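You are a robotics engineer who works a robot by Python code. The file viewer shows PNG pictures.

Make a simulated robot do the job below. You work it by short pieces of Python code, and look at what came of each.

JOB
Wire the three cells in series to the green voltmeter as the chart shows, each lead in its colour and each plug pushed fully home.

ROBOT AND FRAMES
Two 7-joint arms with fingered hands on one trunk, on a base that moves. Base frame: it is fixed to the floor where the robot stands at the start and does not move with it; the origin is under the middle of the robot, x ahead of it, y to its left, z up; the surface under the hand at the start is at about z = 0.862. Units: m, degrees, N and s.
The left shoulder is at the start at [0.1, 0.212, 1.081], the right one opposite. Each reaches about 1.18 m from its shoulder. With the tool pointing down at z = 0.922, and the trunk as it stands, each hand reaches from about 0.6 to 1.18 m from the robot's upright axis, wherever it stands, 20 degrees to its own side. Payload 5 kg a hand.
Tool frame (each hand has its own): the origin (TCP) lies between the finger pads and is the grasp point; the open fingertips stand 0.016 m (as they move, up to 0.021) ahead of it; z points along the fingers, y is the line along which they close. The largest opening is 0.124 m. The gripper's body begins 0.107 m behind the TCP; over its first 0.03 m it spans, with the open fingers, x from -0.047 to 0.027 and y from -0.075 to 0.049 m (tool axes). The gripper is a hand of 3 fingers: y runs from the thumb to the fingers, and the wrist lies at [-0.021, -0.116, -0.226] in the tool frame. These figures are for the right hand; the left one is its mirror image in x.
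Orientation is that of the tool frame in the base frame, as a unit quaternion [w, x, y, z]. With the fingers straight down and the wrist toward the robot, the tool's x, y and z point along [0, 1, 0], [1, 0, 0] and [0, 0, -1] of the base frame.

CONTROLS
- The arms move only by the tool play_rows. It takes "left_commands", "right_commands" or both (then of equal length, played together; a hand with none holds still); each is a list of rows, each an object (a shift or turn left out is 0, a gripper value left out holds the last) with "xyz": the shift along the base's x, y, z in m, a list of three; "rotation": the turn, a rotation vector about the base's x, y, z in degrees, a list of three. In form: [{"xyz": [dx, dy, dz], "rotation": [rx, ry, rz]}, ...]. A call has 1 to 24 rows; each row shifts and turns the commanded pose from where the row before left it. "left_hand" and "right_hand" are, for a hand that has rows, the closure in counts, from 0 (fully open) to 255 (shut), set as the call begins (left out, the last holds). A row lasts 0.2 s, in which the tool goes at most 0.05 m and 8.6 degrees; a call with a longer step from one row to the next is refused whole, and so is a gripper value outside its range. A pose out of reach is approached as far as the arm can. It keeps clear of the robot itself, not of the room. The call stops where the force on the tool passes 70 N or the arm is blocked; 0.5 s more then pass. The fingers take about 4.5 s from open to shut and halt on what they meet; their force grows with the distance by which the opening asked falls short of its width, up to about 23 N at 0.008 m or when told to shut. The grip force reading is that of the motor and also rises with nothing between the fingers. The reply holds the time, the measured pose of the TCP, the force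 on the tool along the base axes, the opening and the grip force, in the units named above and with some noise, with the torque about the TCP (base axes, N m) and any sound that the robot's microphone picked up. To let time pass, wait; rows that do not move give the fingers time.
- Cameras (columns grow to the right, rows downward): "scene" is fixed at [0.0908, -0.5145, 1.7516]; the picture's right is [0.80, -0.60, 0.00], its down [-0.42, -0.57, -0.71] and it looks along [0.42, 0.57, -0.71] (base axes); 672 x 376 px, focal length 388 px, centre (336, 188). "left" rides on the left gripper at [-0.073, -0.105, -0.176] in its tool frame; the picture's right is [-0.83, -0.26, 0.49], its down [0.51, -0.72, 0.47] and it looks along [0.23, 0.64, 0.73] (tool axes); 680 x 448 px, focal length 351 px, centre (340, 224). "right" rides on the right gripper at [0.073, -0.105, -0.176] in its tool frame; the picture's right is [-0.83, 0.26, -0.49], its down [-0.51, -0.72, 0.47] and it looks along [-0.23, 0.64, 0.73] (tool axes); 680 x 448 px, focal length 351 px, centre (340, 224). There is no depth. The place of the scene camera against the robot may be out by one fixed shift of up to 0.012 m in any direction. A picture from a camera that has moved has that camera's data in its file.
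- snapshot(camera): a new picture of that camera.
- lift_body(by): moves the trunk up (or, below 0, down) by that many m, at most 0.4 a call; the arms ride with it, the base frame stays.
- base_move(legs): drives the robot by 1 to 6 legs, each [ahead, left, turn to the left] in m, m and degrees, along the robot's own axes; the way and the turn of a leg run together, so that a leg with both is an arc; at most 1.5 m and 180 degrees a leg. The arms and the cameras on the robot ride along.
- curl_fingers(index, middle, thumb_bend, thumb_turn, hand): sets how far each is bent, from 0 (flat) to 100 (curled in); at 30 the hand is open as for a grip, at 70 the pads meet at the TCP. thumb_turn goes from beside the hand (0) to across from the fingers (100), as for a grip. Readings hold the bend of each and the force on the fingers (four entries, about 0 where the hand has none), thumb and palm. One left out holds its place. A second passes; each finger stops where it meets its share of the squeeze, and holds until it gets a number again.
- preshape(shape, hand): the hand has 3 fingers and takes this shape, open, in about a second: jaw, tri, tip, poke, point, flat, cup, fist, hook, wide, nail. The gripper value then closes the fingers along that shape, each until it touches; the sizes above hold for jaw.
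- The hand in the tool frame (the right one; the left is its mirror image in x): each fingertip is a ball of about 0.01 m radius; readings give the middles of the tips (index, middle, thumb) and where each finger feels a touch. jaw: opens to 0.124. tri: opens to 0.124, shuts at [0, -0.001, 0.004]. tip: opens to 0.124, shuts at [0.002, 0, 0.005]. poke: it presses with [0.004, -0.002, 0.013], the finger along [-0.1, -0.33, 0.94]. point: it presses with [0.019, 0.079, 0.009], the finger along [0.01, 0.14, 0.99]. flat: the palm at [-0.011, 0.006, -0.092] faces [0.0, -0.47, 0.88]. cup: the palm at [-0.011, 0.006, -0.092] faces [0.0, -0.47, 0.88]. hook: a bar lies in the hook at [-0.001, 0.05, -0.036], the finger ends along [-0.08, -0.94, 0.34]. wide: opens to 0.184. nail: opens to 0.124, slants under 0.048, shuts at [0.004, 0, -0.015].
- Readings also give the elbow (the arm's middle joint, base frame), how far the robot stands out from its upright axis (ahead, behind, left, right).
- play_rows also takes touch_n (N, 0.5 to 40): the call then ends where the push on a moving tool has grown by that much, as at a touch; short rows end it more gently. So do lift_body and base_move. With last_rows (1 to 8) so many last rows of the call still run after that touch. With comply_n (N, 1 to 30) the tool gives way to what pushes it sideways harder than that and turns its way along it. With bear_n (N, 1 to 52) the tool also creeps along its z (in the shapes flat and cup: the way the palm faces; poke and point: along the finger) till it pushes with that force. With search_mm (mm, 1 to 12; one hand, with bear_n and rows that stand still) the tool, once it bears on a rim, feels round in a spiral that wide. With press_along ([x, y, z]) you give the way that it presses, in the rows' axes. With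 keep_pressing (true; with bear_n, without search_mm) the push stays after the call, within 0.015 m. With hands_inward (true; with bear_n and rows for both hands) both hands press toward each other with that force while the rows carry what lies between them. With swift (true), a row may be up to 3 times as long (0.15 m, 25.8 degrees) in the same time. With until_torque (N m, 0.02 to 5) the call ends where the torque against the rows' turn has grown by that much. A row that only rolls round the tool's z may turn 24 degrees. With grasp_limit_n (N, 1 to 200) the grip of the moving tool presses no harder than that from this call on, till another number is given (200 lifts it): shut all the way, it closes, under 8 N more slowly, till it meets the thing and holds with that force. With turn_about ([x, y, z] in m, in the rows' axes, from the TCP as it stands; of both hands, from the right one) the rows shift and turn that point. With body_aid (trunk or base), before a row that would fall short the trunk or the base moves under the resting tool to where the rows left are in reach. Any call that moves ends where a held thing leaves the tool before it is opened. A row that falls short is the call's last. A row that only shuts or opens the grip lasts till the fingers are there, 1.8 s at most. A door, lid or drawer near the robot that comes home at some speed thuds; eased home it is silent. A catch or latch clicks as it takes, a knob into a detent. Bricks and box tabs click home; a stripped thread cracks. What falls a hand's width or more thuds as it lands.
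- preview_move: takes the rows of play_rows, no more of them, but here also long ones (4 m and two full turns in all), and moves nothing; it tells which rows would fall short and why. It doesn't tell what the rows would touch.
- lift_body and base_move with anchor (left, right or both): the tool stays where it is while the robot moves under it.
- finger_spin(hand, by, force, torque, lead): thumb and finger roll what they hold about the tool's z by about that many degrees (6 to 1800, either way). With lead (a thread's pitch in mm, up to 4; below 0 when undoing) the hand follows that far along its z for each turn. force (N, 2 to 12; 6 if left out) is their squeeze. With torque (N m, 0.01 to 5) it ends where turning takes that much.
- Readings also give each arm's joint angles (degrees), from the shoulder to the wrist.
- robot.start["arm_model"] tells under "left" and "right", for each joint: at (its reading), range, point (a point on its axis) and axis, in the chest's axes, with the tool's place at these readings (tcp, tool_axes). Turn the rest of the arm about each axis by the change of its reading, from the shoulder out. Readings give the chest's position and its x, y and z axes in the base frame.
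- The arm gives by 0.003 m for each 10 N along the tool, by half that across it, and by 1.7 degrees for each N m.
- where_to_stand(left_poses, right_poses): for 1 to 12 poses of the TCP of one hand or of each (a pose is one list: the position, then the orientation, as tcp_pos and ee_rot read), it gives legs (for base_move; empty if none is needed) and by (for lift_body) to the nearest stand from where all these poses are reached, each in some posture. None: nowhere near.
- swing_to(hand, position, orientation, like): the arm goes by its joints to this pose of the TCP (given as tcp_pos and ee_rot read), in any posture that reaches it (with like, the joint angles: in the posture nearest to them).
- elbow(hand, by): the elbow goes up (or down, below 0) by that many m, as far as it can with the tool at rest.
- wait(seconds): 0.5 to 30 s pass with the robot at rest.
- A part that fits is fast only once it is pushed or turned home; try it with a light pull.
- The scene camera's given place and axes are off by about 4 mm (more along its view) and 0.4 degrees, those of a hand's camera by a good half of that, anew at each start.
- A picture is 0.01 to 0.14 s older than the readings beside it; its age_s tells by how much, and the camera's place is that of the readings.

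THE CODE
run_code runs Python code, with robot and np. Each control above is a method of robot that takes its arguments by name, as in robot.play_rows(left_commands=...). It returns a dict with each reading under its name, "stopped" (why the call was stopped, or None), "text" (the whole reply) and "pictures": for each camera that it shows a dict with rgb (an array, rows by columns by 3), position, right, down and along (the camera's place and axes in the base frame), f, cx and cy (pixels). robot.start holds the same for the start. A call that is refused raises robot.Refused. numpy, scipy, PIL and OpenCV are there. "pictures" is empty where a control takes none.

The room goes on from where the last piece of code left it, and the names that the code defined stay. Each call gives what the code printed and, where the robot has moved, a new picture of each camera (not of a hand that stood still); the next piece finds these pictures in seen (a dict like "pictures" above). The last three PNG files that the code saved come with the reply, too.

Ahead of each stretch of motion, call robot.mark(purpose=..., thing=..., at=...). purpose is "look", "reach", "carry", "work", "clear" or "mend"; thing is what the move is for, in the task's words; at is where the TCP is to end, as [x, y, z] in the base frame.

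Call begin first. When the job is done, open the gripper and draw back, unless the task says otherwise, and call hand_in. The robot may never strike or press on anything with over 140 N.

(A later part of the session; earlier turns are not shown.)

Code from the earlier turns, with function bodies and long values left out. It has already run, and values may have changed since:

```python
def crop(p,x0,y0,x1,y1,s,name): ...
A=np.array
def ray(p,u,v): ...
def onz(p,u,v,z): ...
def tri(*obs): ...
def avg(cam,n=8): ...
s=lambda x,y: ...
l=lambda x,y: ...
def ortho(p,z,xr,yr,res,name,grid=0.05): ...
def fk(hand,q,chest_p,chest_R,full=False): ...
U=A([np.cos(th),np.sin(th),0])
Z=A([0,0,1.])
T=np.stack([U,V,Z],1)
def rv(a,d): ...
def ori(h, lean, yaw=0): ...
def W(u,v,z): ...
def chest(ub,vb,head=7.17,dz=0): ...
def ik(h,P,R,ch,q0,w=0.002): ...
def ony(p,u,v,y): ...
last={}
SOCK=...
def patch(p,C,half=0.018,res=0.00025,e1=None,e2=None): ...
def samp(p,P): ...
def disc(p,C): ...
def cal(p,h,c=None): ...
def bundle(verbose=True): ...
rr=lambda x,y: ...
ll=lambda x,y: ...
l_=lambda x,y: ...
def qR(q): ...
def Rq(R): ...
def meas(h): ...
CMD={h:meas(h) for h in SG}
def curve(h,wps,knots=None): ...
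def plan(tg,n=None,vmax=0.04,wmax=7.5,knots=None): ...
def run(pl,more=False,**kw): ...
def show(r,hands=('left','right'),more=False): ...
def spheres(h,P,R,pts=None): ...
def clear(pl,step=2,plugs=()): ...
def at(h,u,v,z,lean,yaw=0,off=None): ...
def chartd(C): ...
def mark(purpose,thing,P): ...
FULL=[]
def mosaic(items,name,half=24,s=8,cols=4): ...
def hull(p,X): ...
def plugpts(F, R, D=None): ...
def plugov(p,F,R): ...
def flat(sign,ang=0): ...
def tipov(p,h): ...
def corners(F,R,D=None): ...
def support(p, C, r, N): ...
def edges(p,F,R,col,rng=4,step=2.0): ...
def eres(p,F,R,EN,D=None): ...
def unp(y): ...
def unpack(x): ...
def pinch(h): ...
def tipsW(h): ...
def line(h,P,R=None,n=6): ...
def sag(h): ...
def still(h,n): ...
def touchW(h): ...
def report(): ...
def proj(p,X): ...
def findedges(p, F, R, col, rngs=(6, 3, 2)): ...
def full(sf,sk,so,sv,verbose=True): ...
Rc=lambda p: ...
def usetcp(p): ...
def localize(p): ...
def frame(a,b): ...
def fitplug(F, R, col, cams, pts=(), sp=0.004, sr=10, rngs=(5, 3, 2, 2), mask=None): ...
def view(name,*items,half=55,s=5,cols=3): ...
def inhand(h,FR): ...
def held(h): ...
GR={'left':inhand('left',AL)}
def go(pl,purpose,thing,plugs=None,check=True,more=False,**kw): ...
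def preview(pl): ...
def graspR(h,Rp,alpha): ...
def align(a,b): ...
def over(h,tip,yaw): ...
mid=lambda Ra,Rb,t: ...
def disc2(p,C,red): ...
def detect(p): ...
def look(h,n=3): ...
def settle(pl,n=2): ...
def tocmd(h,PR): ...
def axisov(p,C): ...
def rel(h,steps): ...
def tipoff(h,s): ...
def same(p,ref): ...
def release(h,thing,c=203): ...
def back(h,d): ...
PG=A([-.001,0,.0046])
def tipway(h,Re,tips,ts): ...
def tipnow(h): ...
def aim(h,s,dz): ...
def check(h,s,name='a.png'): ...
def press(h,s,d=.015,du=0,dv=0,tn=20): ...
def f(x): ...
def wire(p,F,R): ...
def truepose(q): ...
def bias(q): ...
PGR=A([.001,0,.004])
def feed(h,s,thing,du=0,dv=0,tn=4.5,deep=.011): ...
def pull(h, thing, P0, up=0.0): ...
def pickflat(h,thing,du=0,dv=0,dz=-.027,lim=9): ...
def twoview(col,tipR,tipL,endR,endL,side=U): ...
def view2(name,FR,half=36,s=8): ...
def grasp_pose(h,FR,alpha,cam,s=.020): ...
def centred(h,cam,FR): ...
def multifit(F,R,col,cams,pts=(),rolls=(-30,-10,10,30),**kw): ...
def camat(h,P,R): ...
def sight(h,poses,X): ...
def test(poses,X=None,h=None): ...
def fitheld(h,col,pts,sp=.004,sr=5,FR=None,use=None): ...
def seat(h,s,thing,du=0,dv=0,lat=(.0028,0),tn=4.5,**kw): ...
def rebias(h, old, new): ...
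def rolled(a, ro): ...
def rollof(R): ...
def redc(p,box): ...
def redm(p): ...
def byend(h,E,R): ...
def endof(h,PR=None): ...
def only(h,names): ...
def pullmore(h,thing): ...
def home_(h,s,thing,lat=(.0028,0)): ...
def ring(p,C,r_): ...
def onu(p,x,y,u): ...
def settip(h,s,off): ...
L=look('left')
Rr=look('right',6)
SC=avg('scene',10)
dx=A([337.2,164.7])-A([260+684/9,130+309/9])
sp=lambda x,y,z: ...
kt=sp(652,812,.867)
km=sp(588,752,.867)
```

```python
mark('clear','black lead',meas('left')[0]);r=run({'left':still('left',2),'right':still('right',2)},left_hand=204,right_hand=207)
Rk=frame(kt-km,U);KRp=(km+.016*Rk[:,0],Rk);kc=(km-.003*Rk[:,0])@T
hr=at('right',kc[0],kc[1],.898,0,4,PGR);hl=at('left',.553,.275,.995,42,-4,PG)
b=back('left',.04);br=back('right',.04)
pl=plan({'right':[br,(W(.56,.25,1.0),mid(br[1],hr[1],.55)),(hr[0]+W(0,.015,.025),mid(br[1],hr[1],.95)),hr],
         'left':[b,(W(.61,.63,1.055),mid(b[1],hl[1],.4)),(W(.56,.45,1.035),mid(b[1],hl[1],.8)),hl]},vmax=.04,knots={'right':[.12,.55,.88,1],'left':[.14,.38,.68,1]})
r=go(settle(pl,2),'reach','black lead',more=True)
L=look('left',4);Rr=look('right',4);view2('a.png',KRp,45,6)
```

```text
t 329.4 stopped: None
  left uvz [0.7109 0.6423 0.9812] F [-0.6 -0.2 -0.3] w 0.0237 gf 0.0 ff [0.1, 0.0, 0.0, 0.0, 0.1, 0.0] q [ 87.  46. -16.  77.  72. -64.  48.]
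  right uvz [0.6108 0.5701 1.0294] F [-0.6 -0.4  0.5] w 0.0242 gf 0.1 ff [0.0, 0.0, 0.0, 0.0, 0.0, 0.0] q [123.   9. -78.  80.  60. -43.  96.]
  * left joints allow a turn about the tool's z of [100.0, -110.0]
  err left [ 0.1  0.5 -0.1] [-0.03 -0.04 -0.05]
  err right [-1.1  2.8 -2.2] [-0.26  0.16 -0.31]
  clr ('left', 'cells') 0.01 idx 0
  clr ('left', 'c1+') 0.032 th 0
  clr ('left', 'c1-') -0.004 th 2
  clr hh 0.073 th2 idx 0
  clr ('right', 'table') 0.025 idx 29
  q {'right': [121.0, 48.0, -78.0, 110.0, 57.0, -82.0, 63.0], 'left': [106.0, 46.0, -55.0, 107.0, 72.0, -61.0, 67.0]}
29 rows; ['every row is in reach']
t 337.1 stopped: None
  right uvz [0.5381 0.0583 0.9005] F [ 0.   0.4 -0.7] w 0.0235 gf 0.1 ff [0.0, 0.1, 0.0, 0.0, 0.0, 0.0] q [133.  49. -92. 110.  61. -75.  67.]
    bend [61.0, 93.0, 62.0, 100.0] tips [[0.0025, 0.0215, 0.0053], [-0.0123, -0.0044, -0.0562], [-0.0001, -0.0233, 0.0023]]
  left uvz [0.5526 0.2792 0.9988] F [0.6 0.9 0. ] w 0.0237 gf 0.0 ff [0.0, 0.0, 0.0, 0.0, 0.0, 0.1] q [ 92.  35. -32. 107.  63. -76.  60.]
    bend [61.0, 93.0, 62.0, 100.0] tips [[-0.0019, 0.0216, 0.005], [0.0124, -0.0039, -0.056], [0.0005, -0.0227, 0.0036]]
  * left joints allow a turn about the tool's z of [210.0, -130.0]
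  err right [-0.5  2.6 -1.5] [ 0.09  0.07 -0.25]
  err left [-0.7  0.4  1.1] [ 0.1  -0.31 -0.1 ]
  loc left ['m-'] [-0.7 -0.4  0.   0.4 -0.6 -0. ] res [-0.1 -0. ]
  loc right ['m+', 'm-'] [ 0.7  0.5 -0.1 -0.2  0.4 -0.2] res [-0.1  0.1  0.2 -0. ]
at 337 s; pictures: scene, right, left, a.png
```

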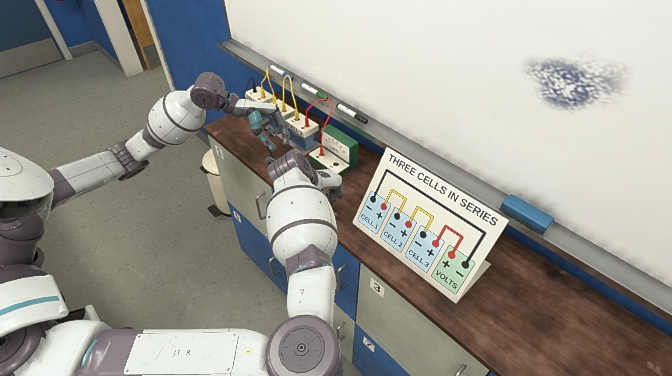

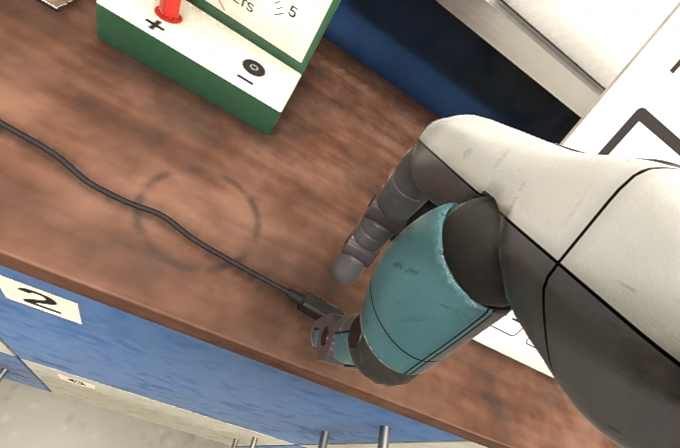

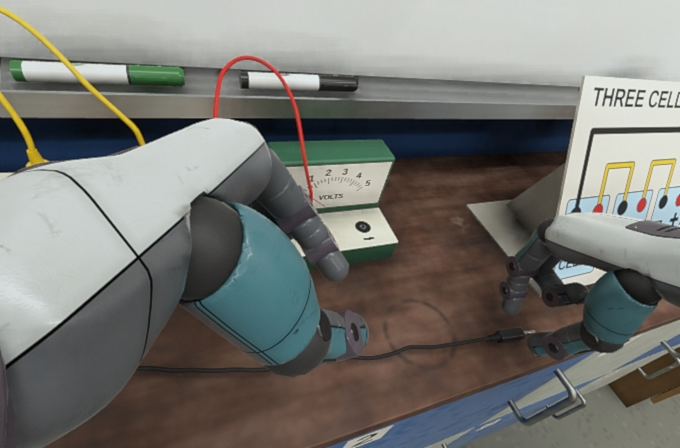

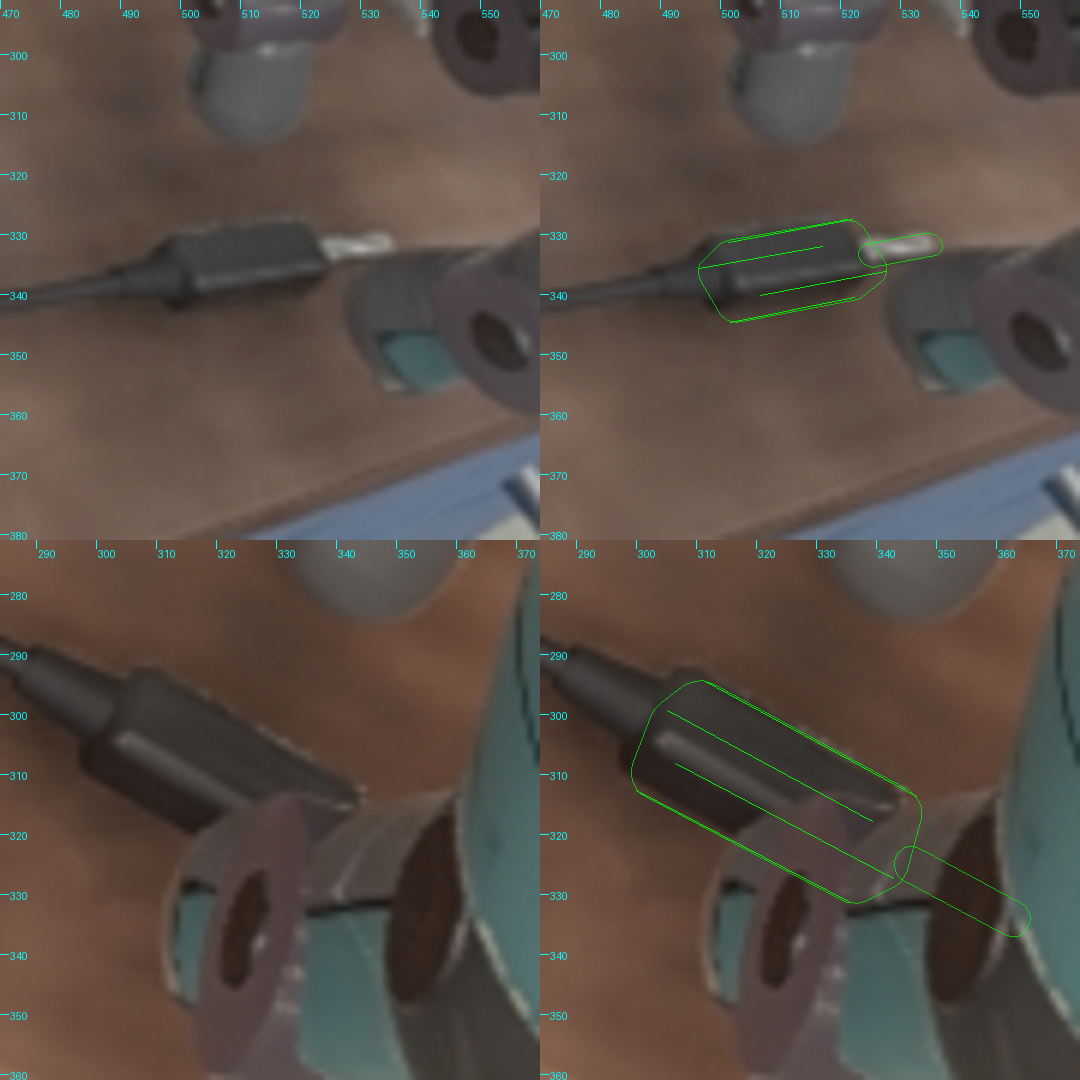

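```python
KRp=fitplug(*KRp,'k',[Rr],[(L,.0178,A([535.7,331.3])),(Rr,-.043,A([287.7,291.5])),(L,-.043,A([490.3,338]))],sp=.003,sr=1.5);centred('right',Rr,KRp)
Pt,Rt=truepose(Rr);d=((KRp[0]-.019*KRp[1][:,0])-(Pt+Rt@pinch('right')))@T;print(d)
r=pickflat('right','black lead',d[0],d[1],dz=-.028)
GR['right']=inhand('right',KRp)
if r['right_finger_force']>6 and r['right_grip_width']>.004:
    kc=(KRp[0]-.019*KRp[1][:,0])@T
    pl=plan({'right':[at('right',kc[0],kc[1],.90,0,4,PGR),at('right',.545,.072,.99,22,5,PGR)]},vmax=.02,wmax=6)
    r=go(settle(pl,2),'carry','black lead',more=True)
L=look('left');Rr=look('right');crop(L,0,0,680,448,1.6,'l.png');crop(Rr,0,0,680,448,1.6,'r.png')
```

```text
plug mid [0.5384 0.0557 0.8675] tip [0.5346 0.0219 0.8669] axis [-0.113 -0.993 -0.018] side [ 0.99 -0.11  0.  ] n [26] sd [0.4 0.4 0.8 1.5 1.  0.7]
  tips in plug frame mm [[-21.4, 20.0, 27.9], [-17.1, -24.7, 31.1]]
[ 0.0016  0.0001 -0.0295]
t 339.2 stopped: stopped in row 8 (right hand): the force on the tool changed by as much as was asked; the commanded pose now lies on the row's line, as far along as the tool got
  right uvz [0.5389 0.0582 0.8801] F [0.  0.1 0.6] w 0.0241 gf 0.1 ff [0.2, 0.1, 0.0, 0.1, 0.0, 0.1] q [132.  49. -94. 110.  60. -73.  68.]
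  * stopped in row 8 (right hand) the force on the tool changed by as much as was asked; the commanded pose now lies on the row's line, as far along as the tool got
  err right [-1.3  2.5  6.1] [ 0.09  0.07 -0.25]
[[0.5605 0.0591 0.8748]
 [0.5336 0.0462 0.9363]
 [0.5156 0.0598 0.8778]] [array([0.5437, 0.0602, 0.8745]), None, array([0.5324, 0.059 , 0.8768])]
t 341.7 stopped: None
  right uvz [0.5395 0.0574 0.8777] F [-0.  -1.8  4.7] w 0.0086 gf 8.4 ff [11.8, 0.1, 0.0, 0.1, 7.9, 0.1] q [132.  49. -94. 110.  59. -74.  69.]
    bend [68.0, 100.0, 66.0, 100.0] tips [[0.0039, 0.011, 0.0049], [-0.0135, -0.0026, -0.0705], [-0.0009, -0.016, 0.0031]]
  err right [ 0.6 -0.8 -2.4] [-0.27 -0.22 -0.16]
[[0.5508 0.0604 0.8728]
 [0.5357 0.0444 0.9482]
 [0.5235 0.0577 0.8746]] [array([0.5474, 0.0607, 0.8685]), None, array([0.5324, 0.058 , 0.8725])]
  clr ('right', 'table') 0.001 th 0
  clr hh 0.141 th cam 0
  q {'right': [118.0, 52.0, -64.0, 108.0, 69.0, -73.0, 65.0]}
11 rows; ['every row is in reach']
t 344.1 stopped: None
  right uvz [0.5416 0.0702 0.9904] F [-0.7  0.7 -0.1] w 0.0087 gf 8.9 ff [8.2, 0.0, 0.0, 0.0, 8.1, 0.1] q [134.  55. -85. 108.  75. -64.  68.]
    bend [68.0, 100.0, 66.0, 100.0] tips [[0.0031, 0.0115, 0.0053], [-0.0133, -0.002, -0.0709], [-0.0005, -0.0154, 0.0032]]
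  err right [-3.2  0.7 -2.9] [-0.06  0.03 -0.18]
  loc left ['m-'] [-0.7 -0.5  0.   0.4 -0.6 -0. ] res [-0. -0.]
  loc right ['c3+', 'm+', 'm-'] [ 1.1 -0.3 -0.7  0.5  0.5 -0.3] res [-0.1  0.   0.1 -0.   0.2 -0. ]
at 344 s; pictures: scene, right, l.png, r.png
```

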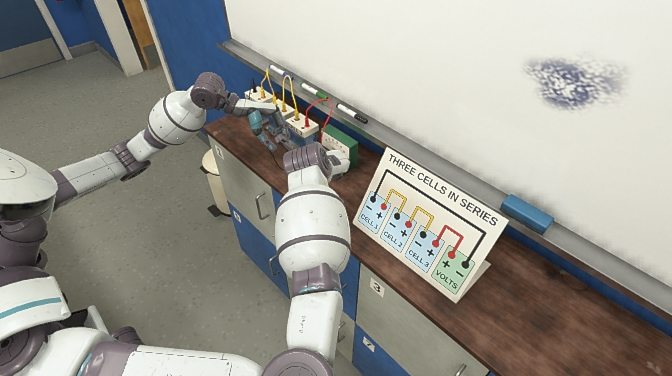

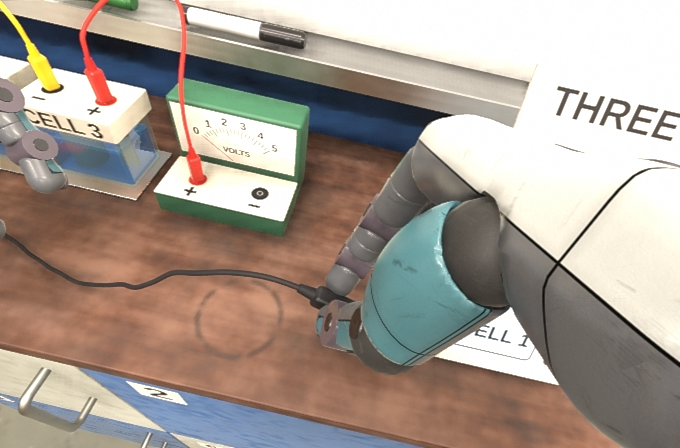

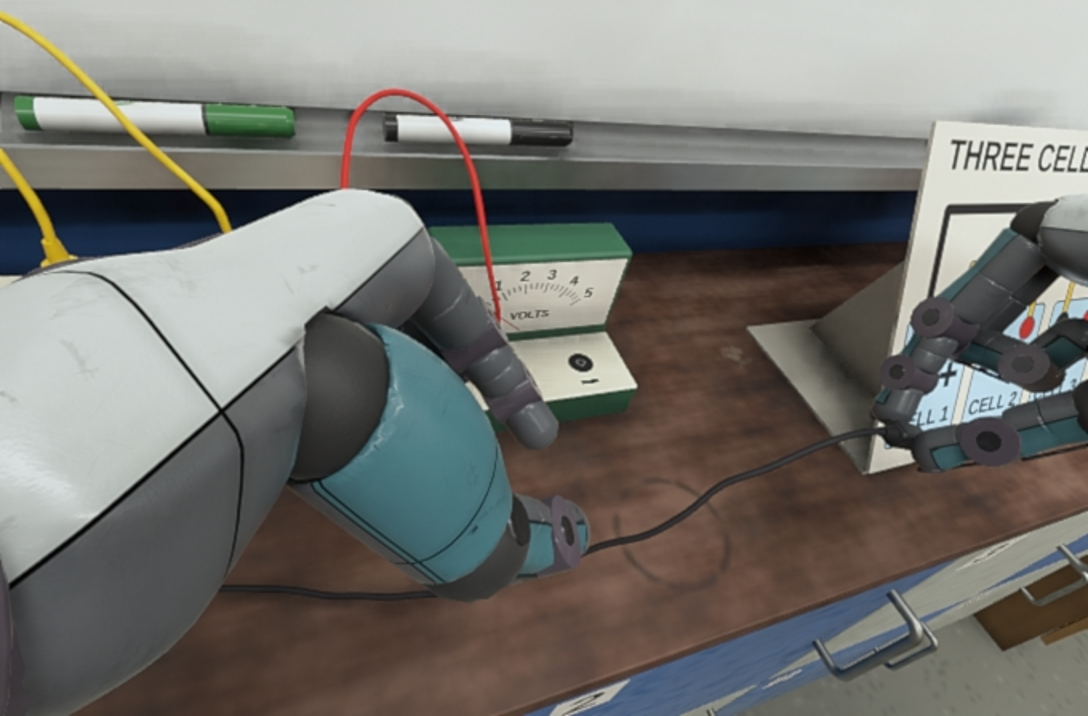

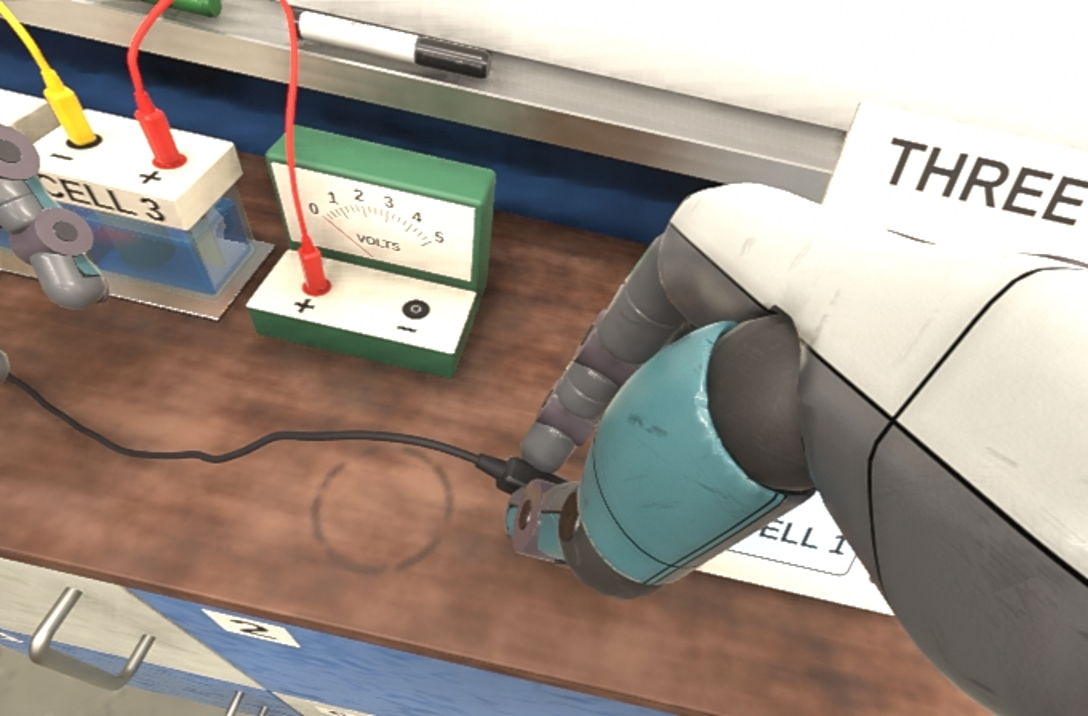

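```python
cl=A([(878,432),(835,441),(790,459),(750,474),(718,487),(685,515),(650,533),(620,541),(590,550)])/1.6
cr=A([(478,461),(430,443),(380,436),(330,435),(280,435),(245,450),(215,459),(190,454),(150,455),(120,450),(80,428),(45,403),(10,377)])/1.6
for u_ in (.55,.56):
    for p,c in ((L,cl),(Rr,cr)):
        X=A([onu(p,*q,u_)@T for q in c]);s_=np.r_[0,np.cumsum(np.linalg.norm(np.diff(X,axis=0),axis=1))];print(u_,np.c_[X[:,1:],s_].round(3).tolist())
print([(onz(Rr,*q,.863)@T).round(3).tolist() for q in cr[-6:]])
print(tri((L,*cl[4]),(Rr,*cr[4]))[0]@T,tri((L,*cl[4]),(Rr,*cr[4]))[1],tri((L,668/1.6,526/1.6),(Rr,*cr[6]))[0]@T,tri((L,668/1.6,526/1.6),(Rr,*cr[6]))[1])
```

```text
0.55 [[0.082, 0.979, 0.0], [0.113, 0.979, 0.031], [0.137, 0.97, 0.057], [0.158, 0.963, 0.079], [0.175, 0.956, 0.097], [0.184, 0.931, 0.123], [0.2, 0.919, 0.144], [0.218, 0.918, 0.162], [0.235, 0.917, 0.179]]
0.55 [[0.096, 0.975, 0.0], [0.116, 0.981, 0.021], [0.137, 0.977, 0.041], [0.159, 0.968, 0.065], [0.182, 0.958, 0.091], [0.204, 0.935, 0.122], [0.223, 0.917, 0.148], [0.236, 0.916, 0.161], [0.261, 0.904, 0.189], [0.278, 0.901, 0.206], [0.291, 0.917, 0.226], [0.298, 0.935, 0.246], [0.304, 0.953, 0.264]]
0.56 [[0.055, 0.958, 0.0], [0.089, 0.959, 0.034], [0.115, 0.948, 0.062], [0.139, 0.941, 0.087], [0.157, 0.934, 0.107], [0.167, 0.907, 0.135], [0.185, 0.893, 0.158], [0.205, 0.892, 0.178], [0.224, 0.89, 0.197]]
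0.56 [[0.098, 0.957, 0.0], [0.12, 0.963, 0.022], [0.142, 0.958, 0.045], [0.166, 0.949, 0.071], [0.192, 0.938, 0.099], [0.215, 0.913, 0.133], [0.237, 0.894, 0.162], [0.25, 0.893, 0.176], [0.278, 0.879, 0.206], [0.296, 0.876, 0.225], [0.31, 0.893, 0.247], [0.318, 0.913, 0.268], [0.324, 0.932, 0.288]]
[[0.572, 0.268, 0.863], [0.566, 0.288, 0.863], [0.565, 0.305, 0.863], [0.573, 0.334, 0.863], [0.583, 0.363, 0.863], [0.594, 0.393, 0.863]]
[0.5472 0.1799 0.9628] [array([-0.1, -0.3]), array([-0.1,  0.3])] [0.5386 0.2067 0.9482] [array([0.5, 1.8]), array([ 0.8, -1.9])]
at 344 s; pictures: none, as the robot has not moved
```

```python
hl=at('left',.546,.219,.905,36,-4,PG)
r=go(settle(plan({'left':[hl]},vmax=.022),1),'reach','black lead')
L=look('left',2);Rr=look('right',2);mosaic([(p,proj(p,W(.545,.225,.92)),[]) for p in (L,Rr)],'a.png',70,5,2)
```

```text
clr hh 0.147 th th 8
  clr ('left', 'table') 0.032 th 8
  q {'left': [105.0, 41.0, -61.0, 108.0, 61.0, -62.0, 72.0]}
8 rows; ['every row is in reach']
t 345.8 stopped: None
  left uvz [0.545  0.2231 0.9102] F [-0.2  0.5  1.1] w 0.0237 gf 0.1 ff [0.0, 0.1, 0.0, 0.0, 0.0, 0.0] q [ 88.  31. -38. 108.  53. -75.  62.]
  * left joints allow a turn about the tool's z of [210.0, -120.0]
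  err left [-1.2  0.6  2.1] [ 0.05 -0.26 -0.28]
  loc left ['c3-', 'c3+', 'm-'] [-0.4  0.   1.9  0.2  0.2 -0.9] res [ 0.1  0.1 -0.   0.  -0.1 -0.1]
  loc right ['c3+', 'm+', 'm-'] [ 1.1 -0.4 -0.7  0.6  0.4 -0.3] res [-0.1  0.   0.   0.   0.2 -0. ]
at 346 s; pictures: scene, left, a.png
```

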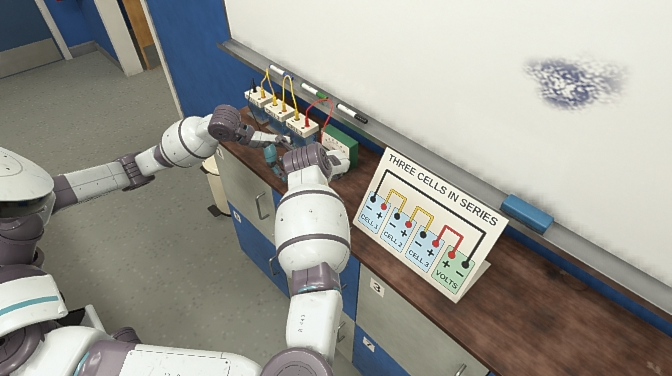

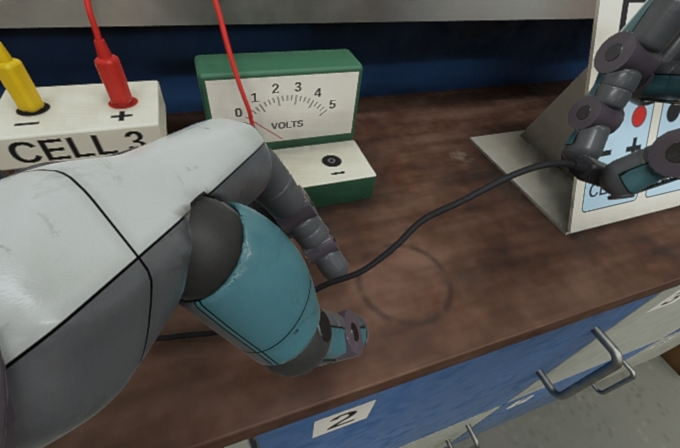

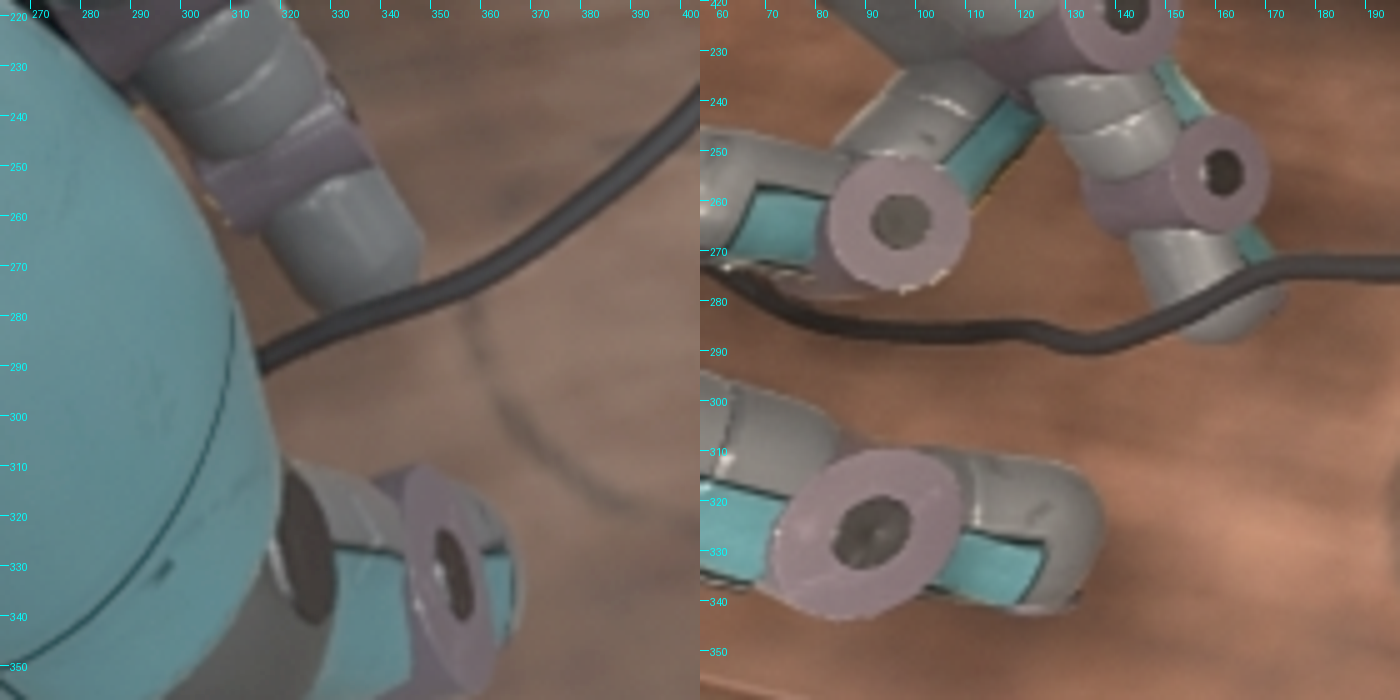

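```python
r=run({'left':still('left',3)},True,left_hand=255,grasp_limit_n=8);print(last.get('left_touch'))
L=look('left',2);Rr=look('right',2);mosaic([(p,proj(p,W(.545,.225,.92)),[]) for p in (L,Rr)],'b.png',70,4,2)
NOL=A([-.002,0,-.003])
ER0=endof('right',CMD['right']);N0=CMD['left'][0]+CMD['left'][1]@NOL;ER1=W(.575,.165,.9065);RRe=ori('right',40,5);RLe=ori('left',30,0)
d0=(N0-ER0)@T;th0=np.arctan2(d0[2],d0[1]);th1=np.radians(55);print(np.linalg.norm(d0),np.degrees(th0),np.linalg.norm(endof('right')-meas('left')[0]-meas('left')[1]@NOL))
ks=[.25,.5,.75,1.];wl=[];wr=[]
for k in ks:
    Er=ER0+(ER1-ER0)*k;th=th0+(th1-th0)*k;c=np.linalg.norm(d0)-.004*k
    N=Er+W(0,c*np.cos(th),c*np.sin(th));Rk=mid(CMD['left'][1],RLe,k)
    wr.append(byend('right',Er,mid(CMD['right'][1],RRe,k)));wl.append((N-Rk@NOL,Rk))
pl=plan({'right':wr,'left':wl},vmax=.024,knots={'left':ks,'right':ks})
if r['left_grip_width']<.001:
    r=go(settle(pl,2),'carry','black lead',more=True);print(A(r['left_mean force'])@T,A(r['right_mean force'])@T)
    L=look('left');Rr=look('right');view2('a.png',held('right'),45,6);print(tipnow('right')@T)
```

```text
t 347.7 stopped: None
  left uvz [0.5449 0.2233 0.9106] F [-1.  -0.3 -0.3] w 0.0 gf 2.9 ff [0.0, 0.1, 0.0, 0.1, 0.0, 0.1] q [ 88.  31. -38. 108.  53. -75.  62.]
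    bend [68.0, 95.0, 70.0, 100.0] tips [[-0.0039, 0.0069, 0.0065], [0.013, -0.0035, -0.0605], [-0.0001, -0.01, 0.0038]]
  * left joints allow a turn about the tool's z of [210.0, -120.0]
  err left [-1.3  0.8  2.5] [-0.02 -0.17 -0.3 ]
[[-0.0032, 0.0054, 0.0051], None, [-0.0001, -0.0077, 0.0043]]
  loc left ['c3-', 'c3+', 'm-'] [-0.5 -0.1  1.8  0.2  0.1 -0.7] res [ 0.1  0.1 -0.   0.  -0.1 -0.1]
  loc right ['c3+', 'm+', 'm-'] [ 1.2 -0.3 -0.6  0.6  0.6 -0.5] res [-0.2  0.   0.1  0.   0.2 -0.1]
0.15054016593115763 -33.057494687122 0.14784486928616897
  clr ('left', 'table') 0.032 th 0
  clr hh 0.131 th th2 12
  clr ('right', 'table') 0.022 th 13
  q {'right': [98.0, 47.0, -55.0, 106.0, 62.0, -56.0, 70.0], 'left': [118.0, 40.0, -63.0, 103.0, 67.0, -71.0, 72.0]}
13 rows; ['every row is in reach']
t 350.5 stopped: None
  right uvz [0.5708 0.1398 0.8961] F [ 0.5 -0.4 -0.6] w 0.0087 gf 8.9 ff [8.3, 0.0, 0.0, 0.0, 8.3, 0.0] q [119.  52. -84. 106.  67. -42.  79.]
    bend [68.0, 100.0, 66.0, 100.0] tips [[0.0031, 0.0115, 0.0053], [-0.0133, -0.002, -0.0709], [0.0007, -0.0152, 0.0031]]
  left uvz [0.5729 0.2485 1.0249] F [ 0.2 -0.4  0.8] w 0.0 gf 8.0 ff [0.0, 0.0, 0.0, 0.0, 0.0, 0.0] q [102.  29. -39. 103.  55. -87.  63.]
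    bend [69.0, 100.0, 70.0, 100.0] tips [[-0.0041, 0.0051, 0.0052], [0.0126, -0.003, -0.0701], [0.0006, -0.0089, 0.0042]]
  * left joints allow a turn about the tool's z of [210.0, -130.0]
  err right [-1.9  0.3 -1.6] [ 0.12 -0.05  0.06]
  err left [-2.1 -0.7  2. ] [-0.23 -0.12 -0.17]
[ 0.1674 -0.0311 -0.28  ] [ 0.0744 -0.0497 -0.11  ]
  loc left ['m-'] [-0.5 -0.7  0.1  0.6 -0.4 -0. ] res [-0. -0.]
  loc right ['c3+', 'm+', 'm-'] [ 1.2  0.3 -0.7 -0.   0.4 -0.2] res [-0.1  0.   0.  -0.   0.1  0. ]
[0.5669 0.1198 0.8648]
at 352 s; pictures: scene, right, left, b.png, a.png
```

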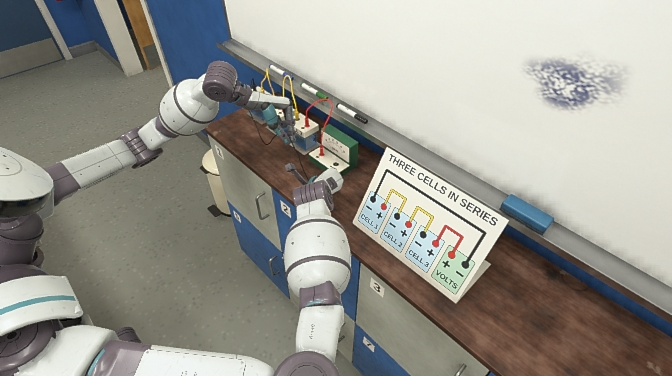

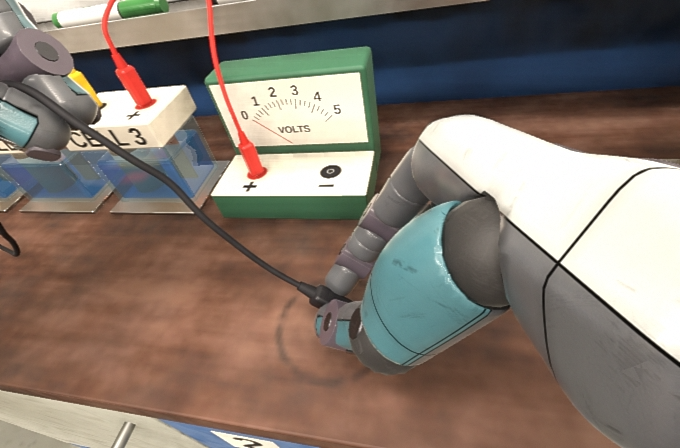

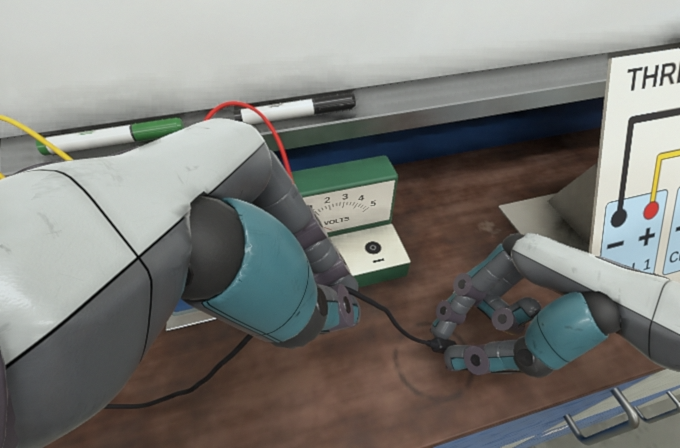

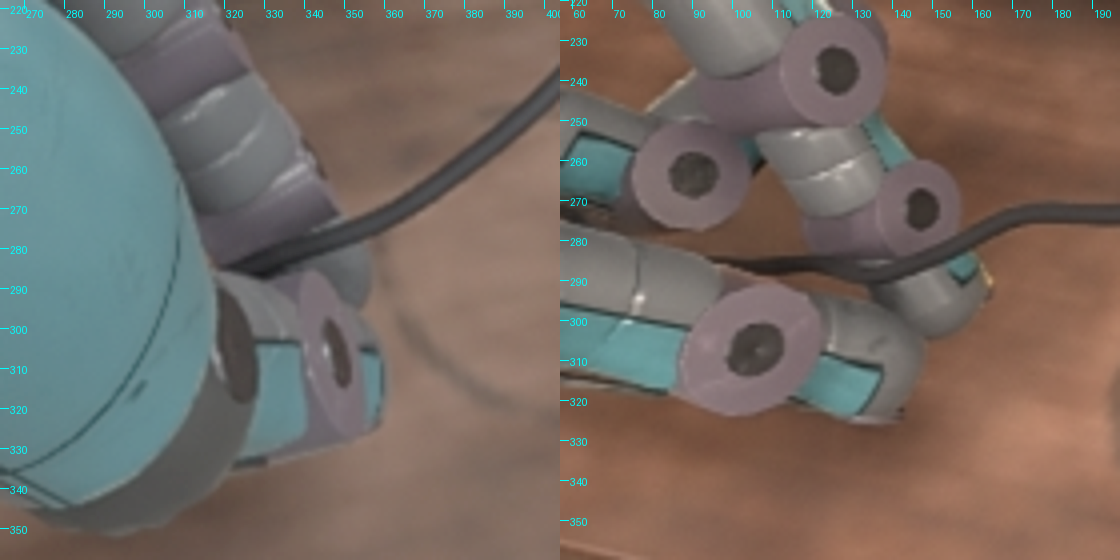

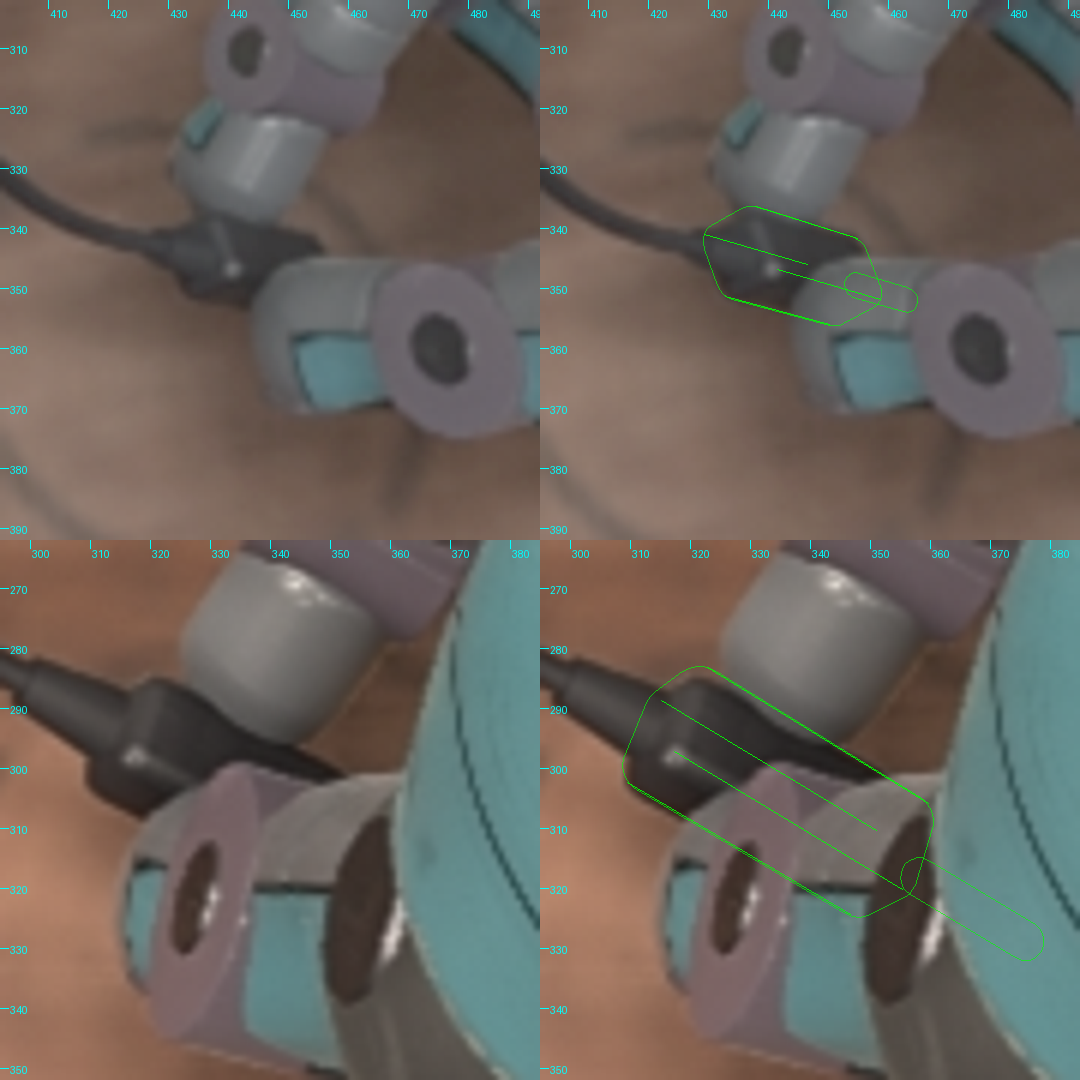

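```python
mark('reach','black lead',meas('right')[0]-.003*Z)
r=run({'right':rel('right',[(0,0,-.0014)]*2)});F0=held('right');print(tipnow('right')@T)
r=run({'right':still('right',3)},True,right_hand=200)
L=look('left',5);Rr=look('right',5);view2('a.png',F0,45,6)
```

```text
t 352.4 stopped: None
  right uvz [0.5707 0.1396 0.8947] F [-0.1  0.3  0.6] w 0.0087 gf 9.0 ff [8.6, 0.0, 0.1, 0.0, 8.4, 0.0] q [119.  52. -84. 106.  67. -42.  79.]
  err right [-2.  -0.  -0.2] [ 0.12 -0.05  0.06]
[0.5668 0.1195 0.8634]
t 354.4 stopped: None
  right uvz [0.5707 0.1394 0.8944] F [ 0.1  1.4 -0.4] w 0.0271 gf 0.0 ff [0.1, 0.0, 0.1, 0.0, 0.0, 0.0] q [119.  52. -84. 106.  67. -42.  79.]
    bend [60.0, 94.0, 61.0, 100.0] tips [[0.0017, 0.0231, 0.0045], [-0.0128, -0.0048, -0.0586], [0.0, -0.0238, 0.003]]
  err right [-2.1 -0.2 -0.5] [ 0.12 -0.05  0.06]
  loc left ['m-'] [-0.4 -0.8  0.1  0.6 -0.4 -0. ] res [-0.  -0.1]
  loc right ['c3+', 'm+', 'm-'] [ 1.   0.4 -0.  -0.3  0.6 -0. ] res [-0.  -0.   0.   0.   0.1 -0. ]
at 354 s; pictures: scene, right, a.png
```

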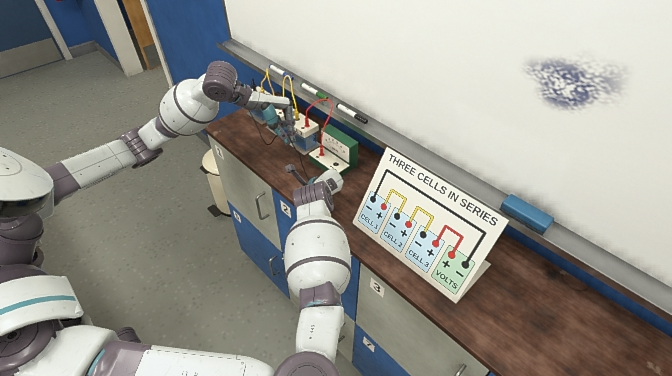

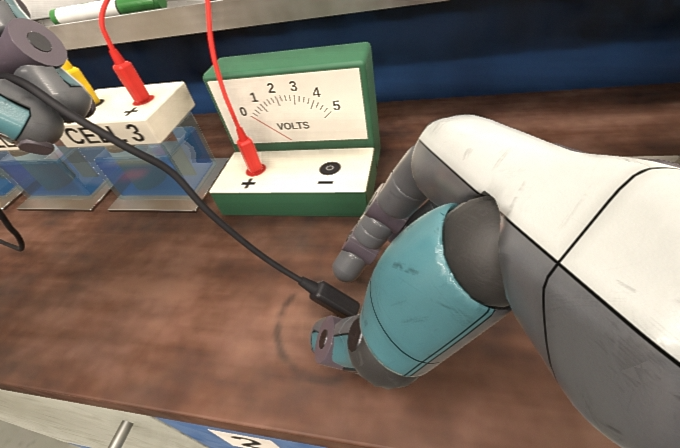

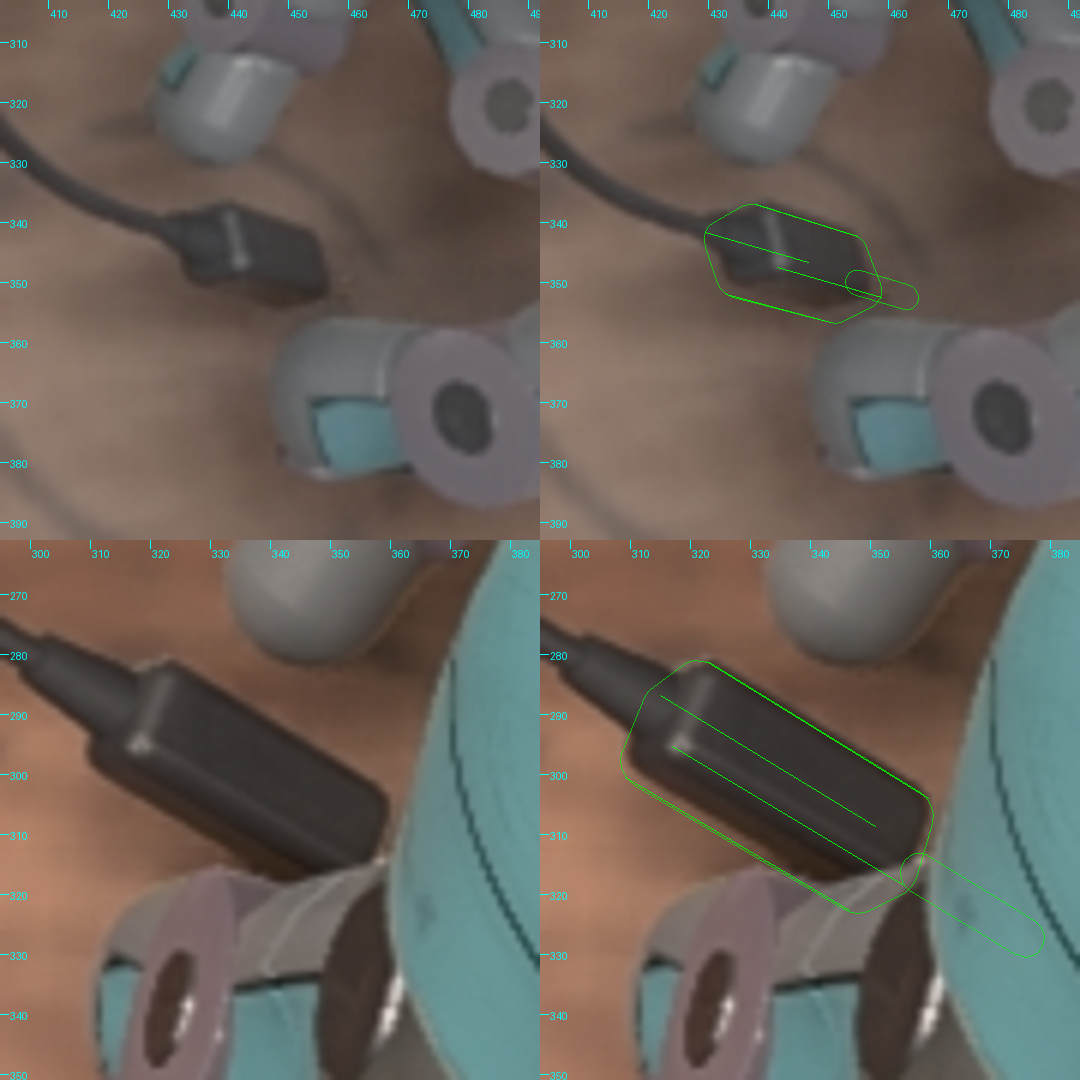

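```python
KR2=fitplug(*F0,'k',[L,Rr],[(Rr,-.043,A([301,280])),(L,-.043,A([430.3,341.3]))],sr=6,sp=.002);view2('b.png',KR2,45,5);centred('right',Rr,KR2);print(rollof(KR2[1]),bias(Rr)@T)
tz=(KR2[0]+.018*KR2[1][:,0])[2]
if abs(rollof(KR2[1]))<20 and abs(tz-.8615)<.002:
    g=grasp_pose('right',KR2,57,Rr,s=.022);print((g[1][:,2]@T).round(2))
    r=go(settle(plan({'right':[g]},wmax=6.5),2),'reach','black lead')
    L=look('left',4);Rr=look('right',5);centred('right',Rr,KR2);view2('a.png',KR2,45,6)
```

```text
plug mid [0.571  0.1447 0.8858] tip [0.57   0.1224 0.8602] axis [-0.027 -0.656 -0.755] side [ 0.98 -0.16  0.11] n [27, 37] sd [0.2 0.2 0.4 4.1 0.9 0.5]
  tips in plug frame mm [[-17.8, 23.3, 2.7], [-17.7, -23.0, 10.5]]
9.423225584963447 [-0.0007 -0.0014 -0.0006]
[ 0.15  0.26 -0.95]
  clr ('right', 'table') 0.016 th 6
  clr hh 0.074 th2 cam 6
  q {'right': [112.0, 43.0, -71.0, 109.0, 46.0, -74.0, 78.0]}
8 rows; ['every row is in reach']
t 356.1 stopped: None
  right uvz [0.5724 0.1475 0.8934] F [ 0.4 -0.6  0.2] w 0.0269 gf 0.1 ff [0.0, 0.0, 0.0, 0.1, 0.0, 0.0] q [127.  44. -90. 109.  52. -65.  86.]
  err right [-0.7 -0.8 -1.6] [-0.19  0.2   0.15]
  loc left ['m-'] [-0.5 -0.8  0.1  0.6 -0.4 -0. ] res [-0.  -0.1]
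  loc right ['m+', 'm-'] [-0.   0.3  0.  -0.2  0.  -0.2] res [-0.   0.1  0.  -0. ]
  tips in plug frame mm [[-23.3, 24.6, -2.1], [-22.7, -22.3, 0.3]]
at 356 s; pictures: scene, right, b.png, a.png
```

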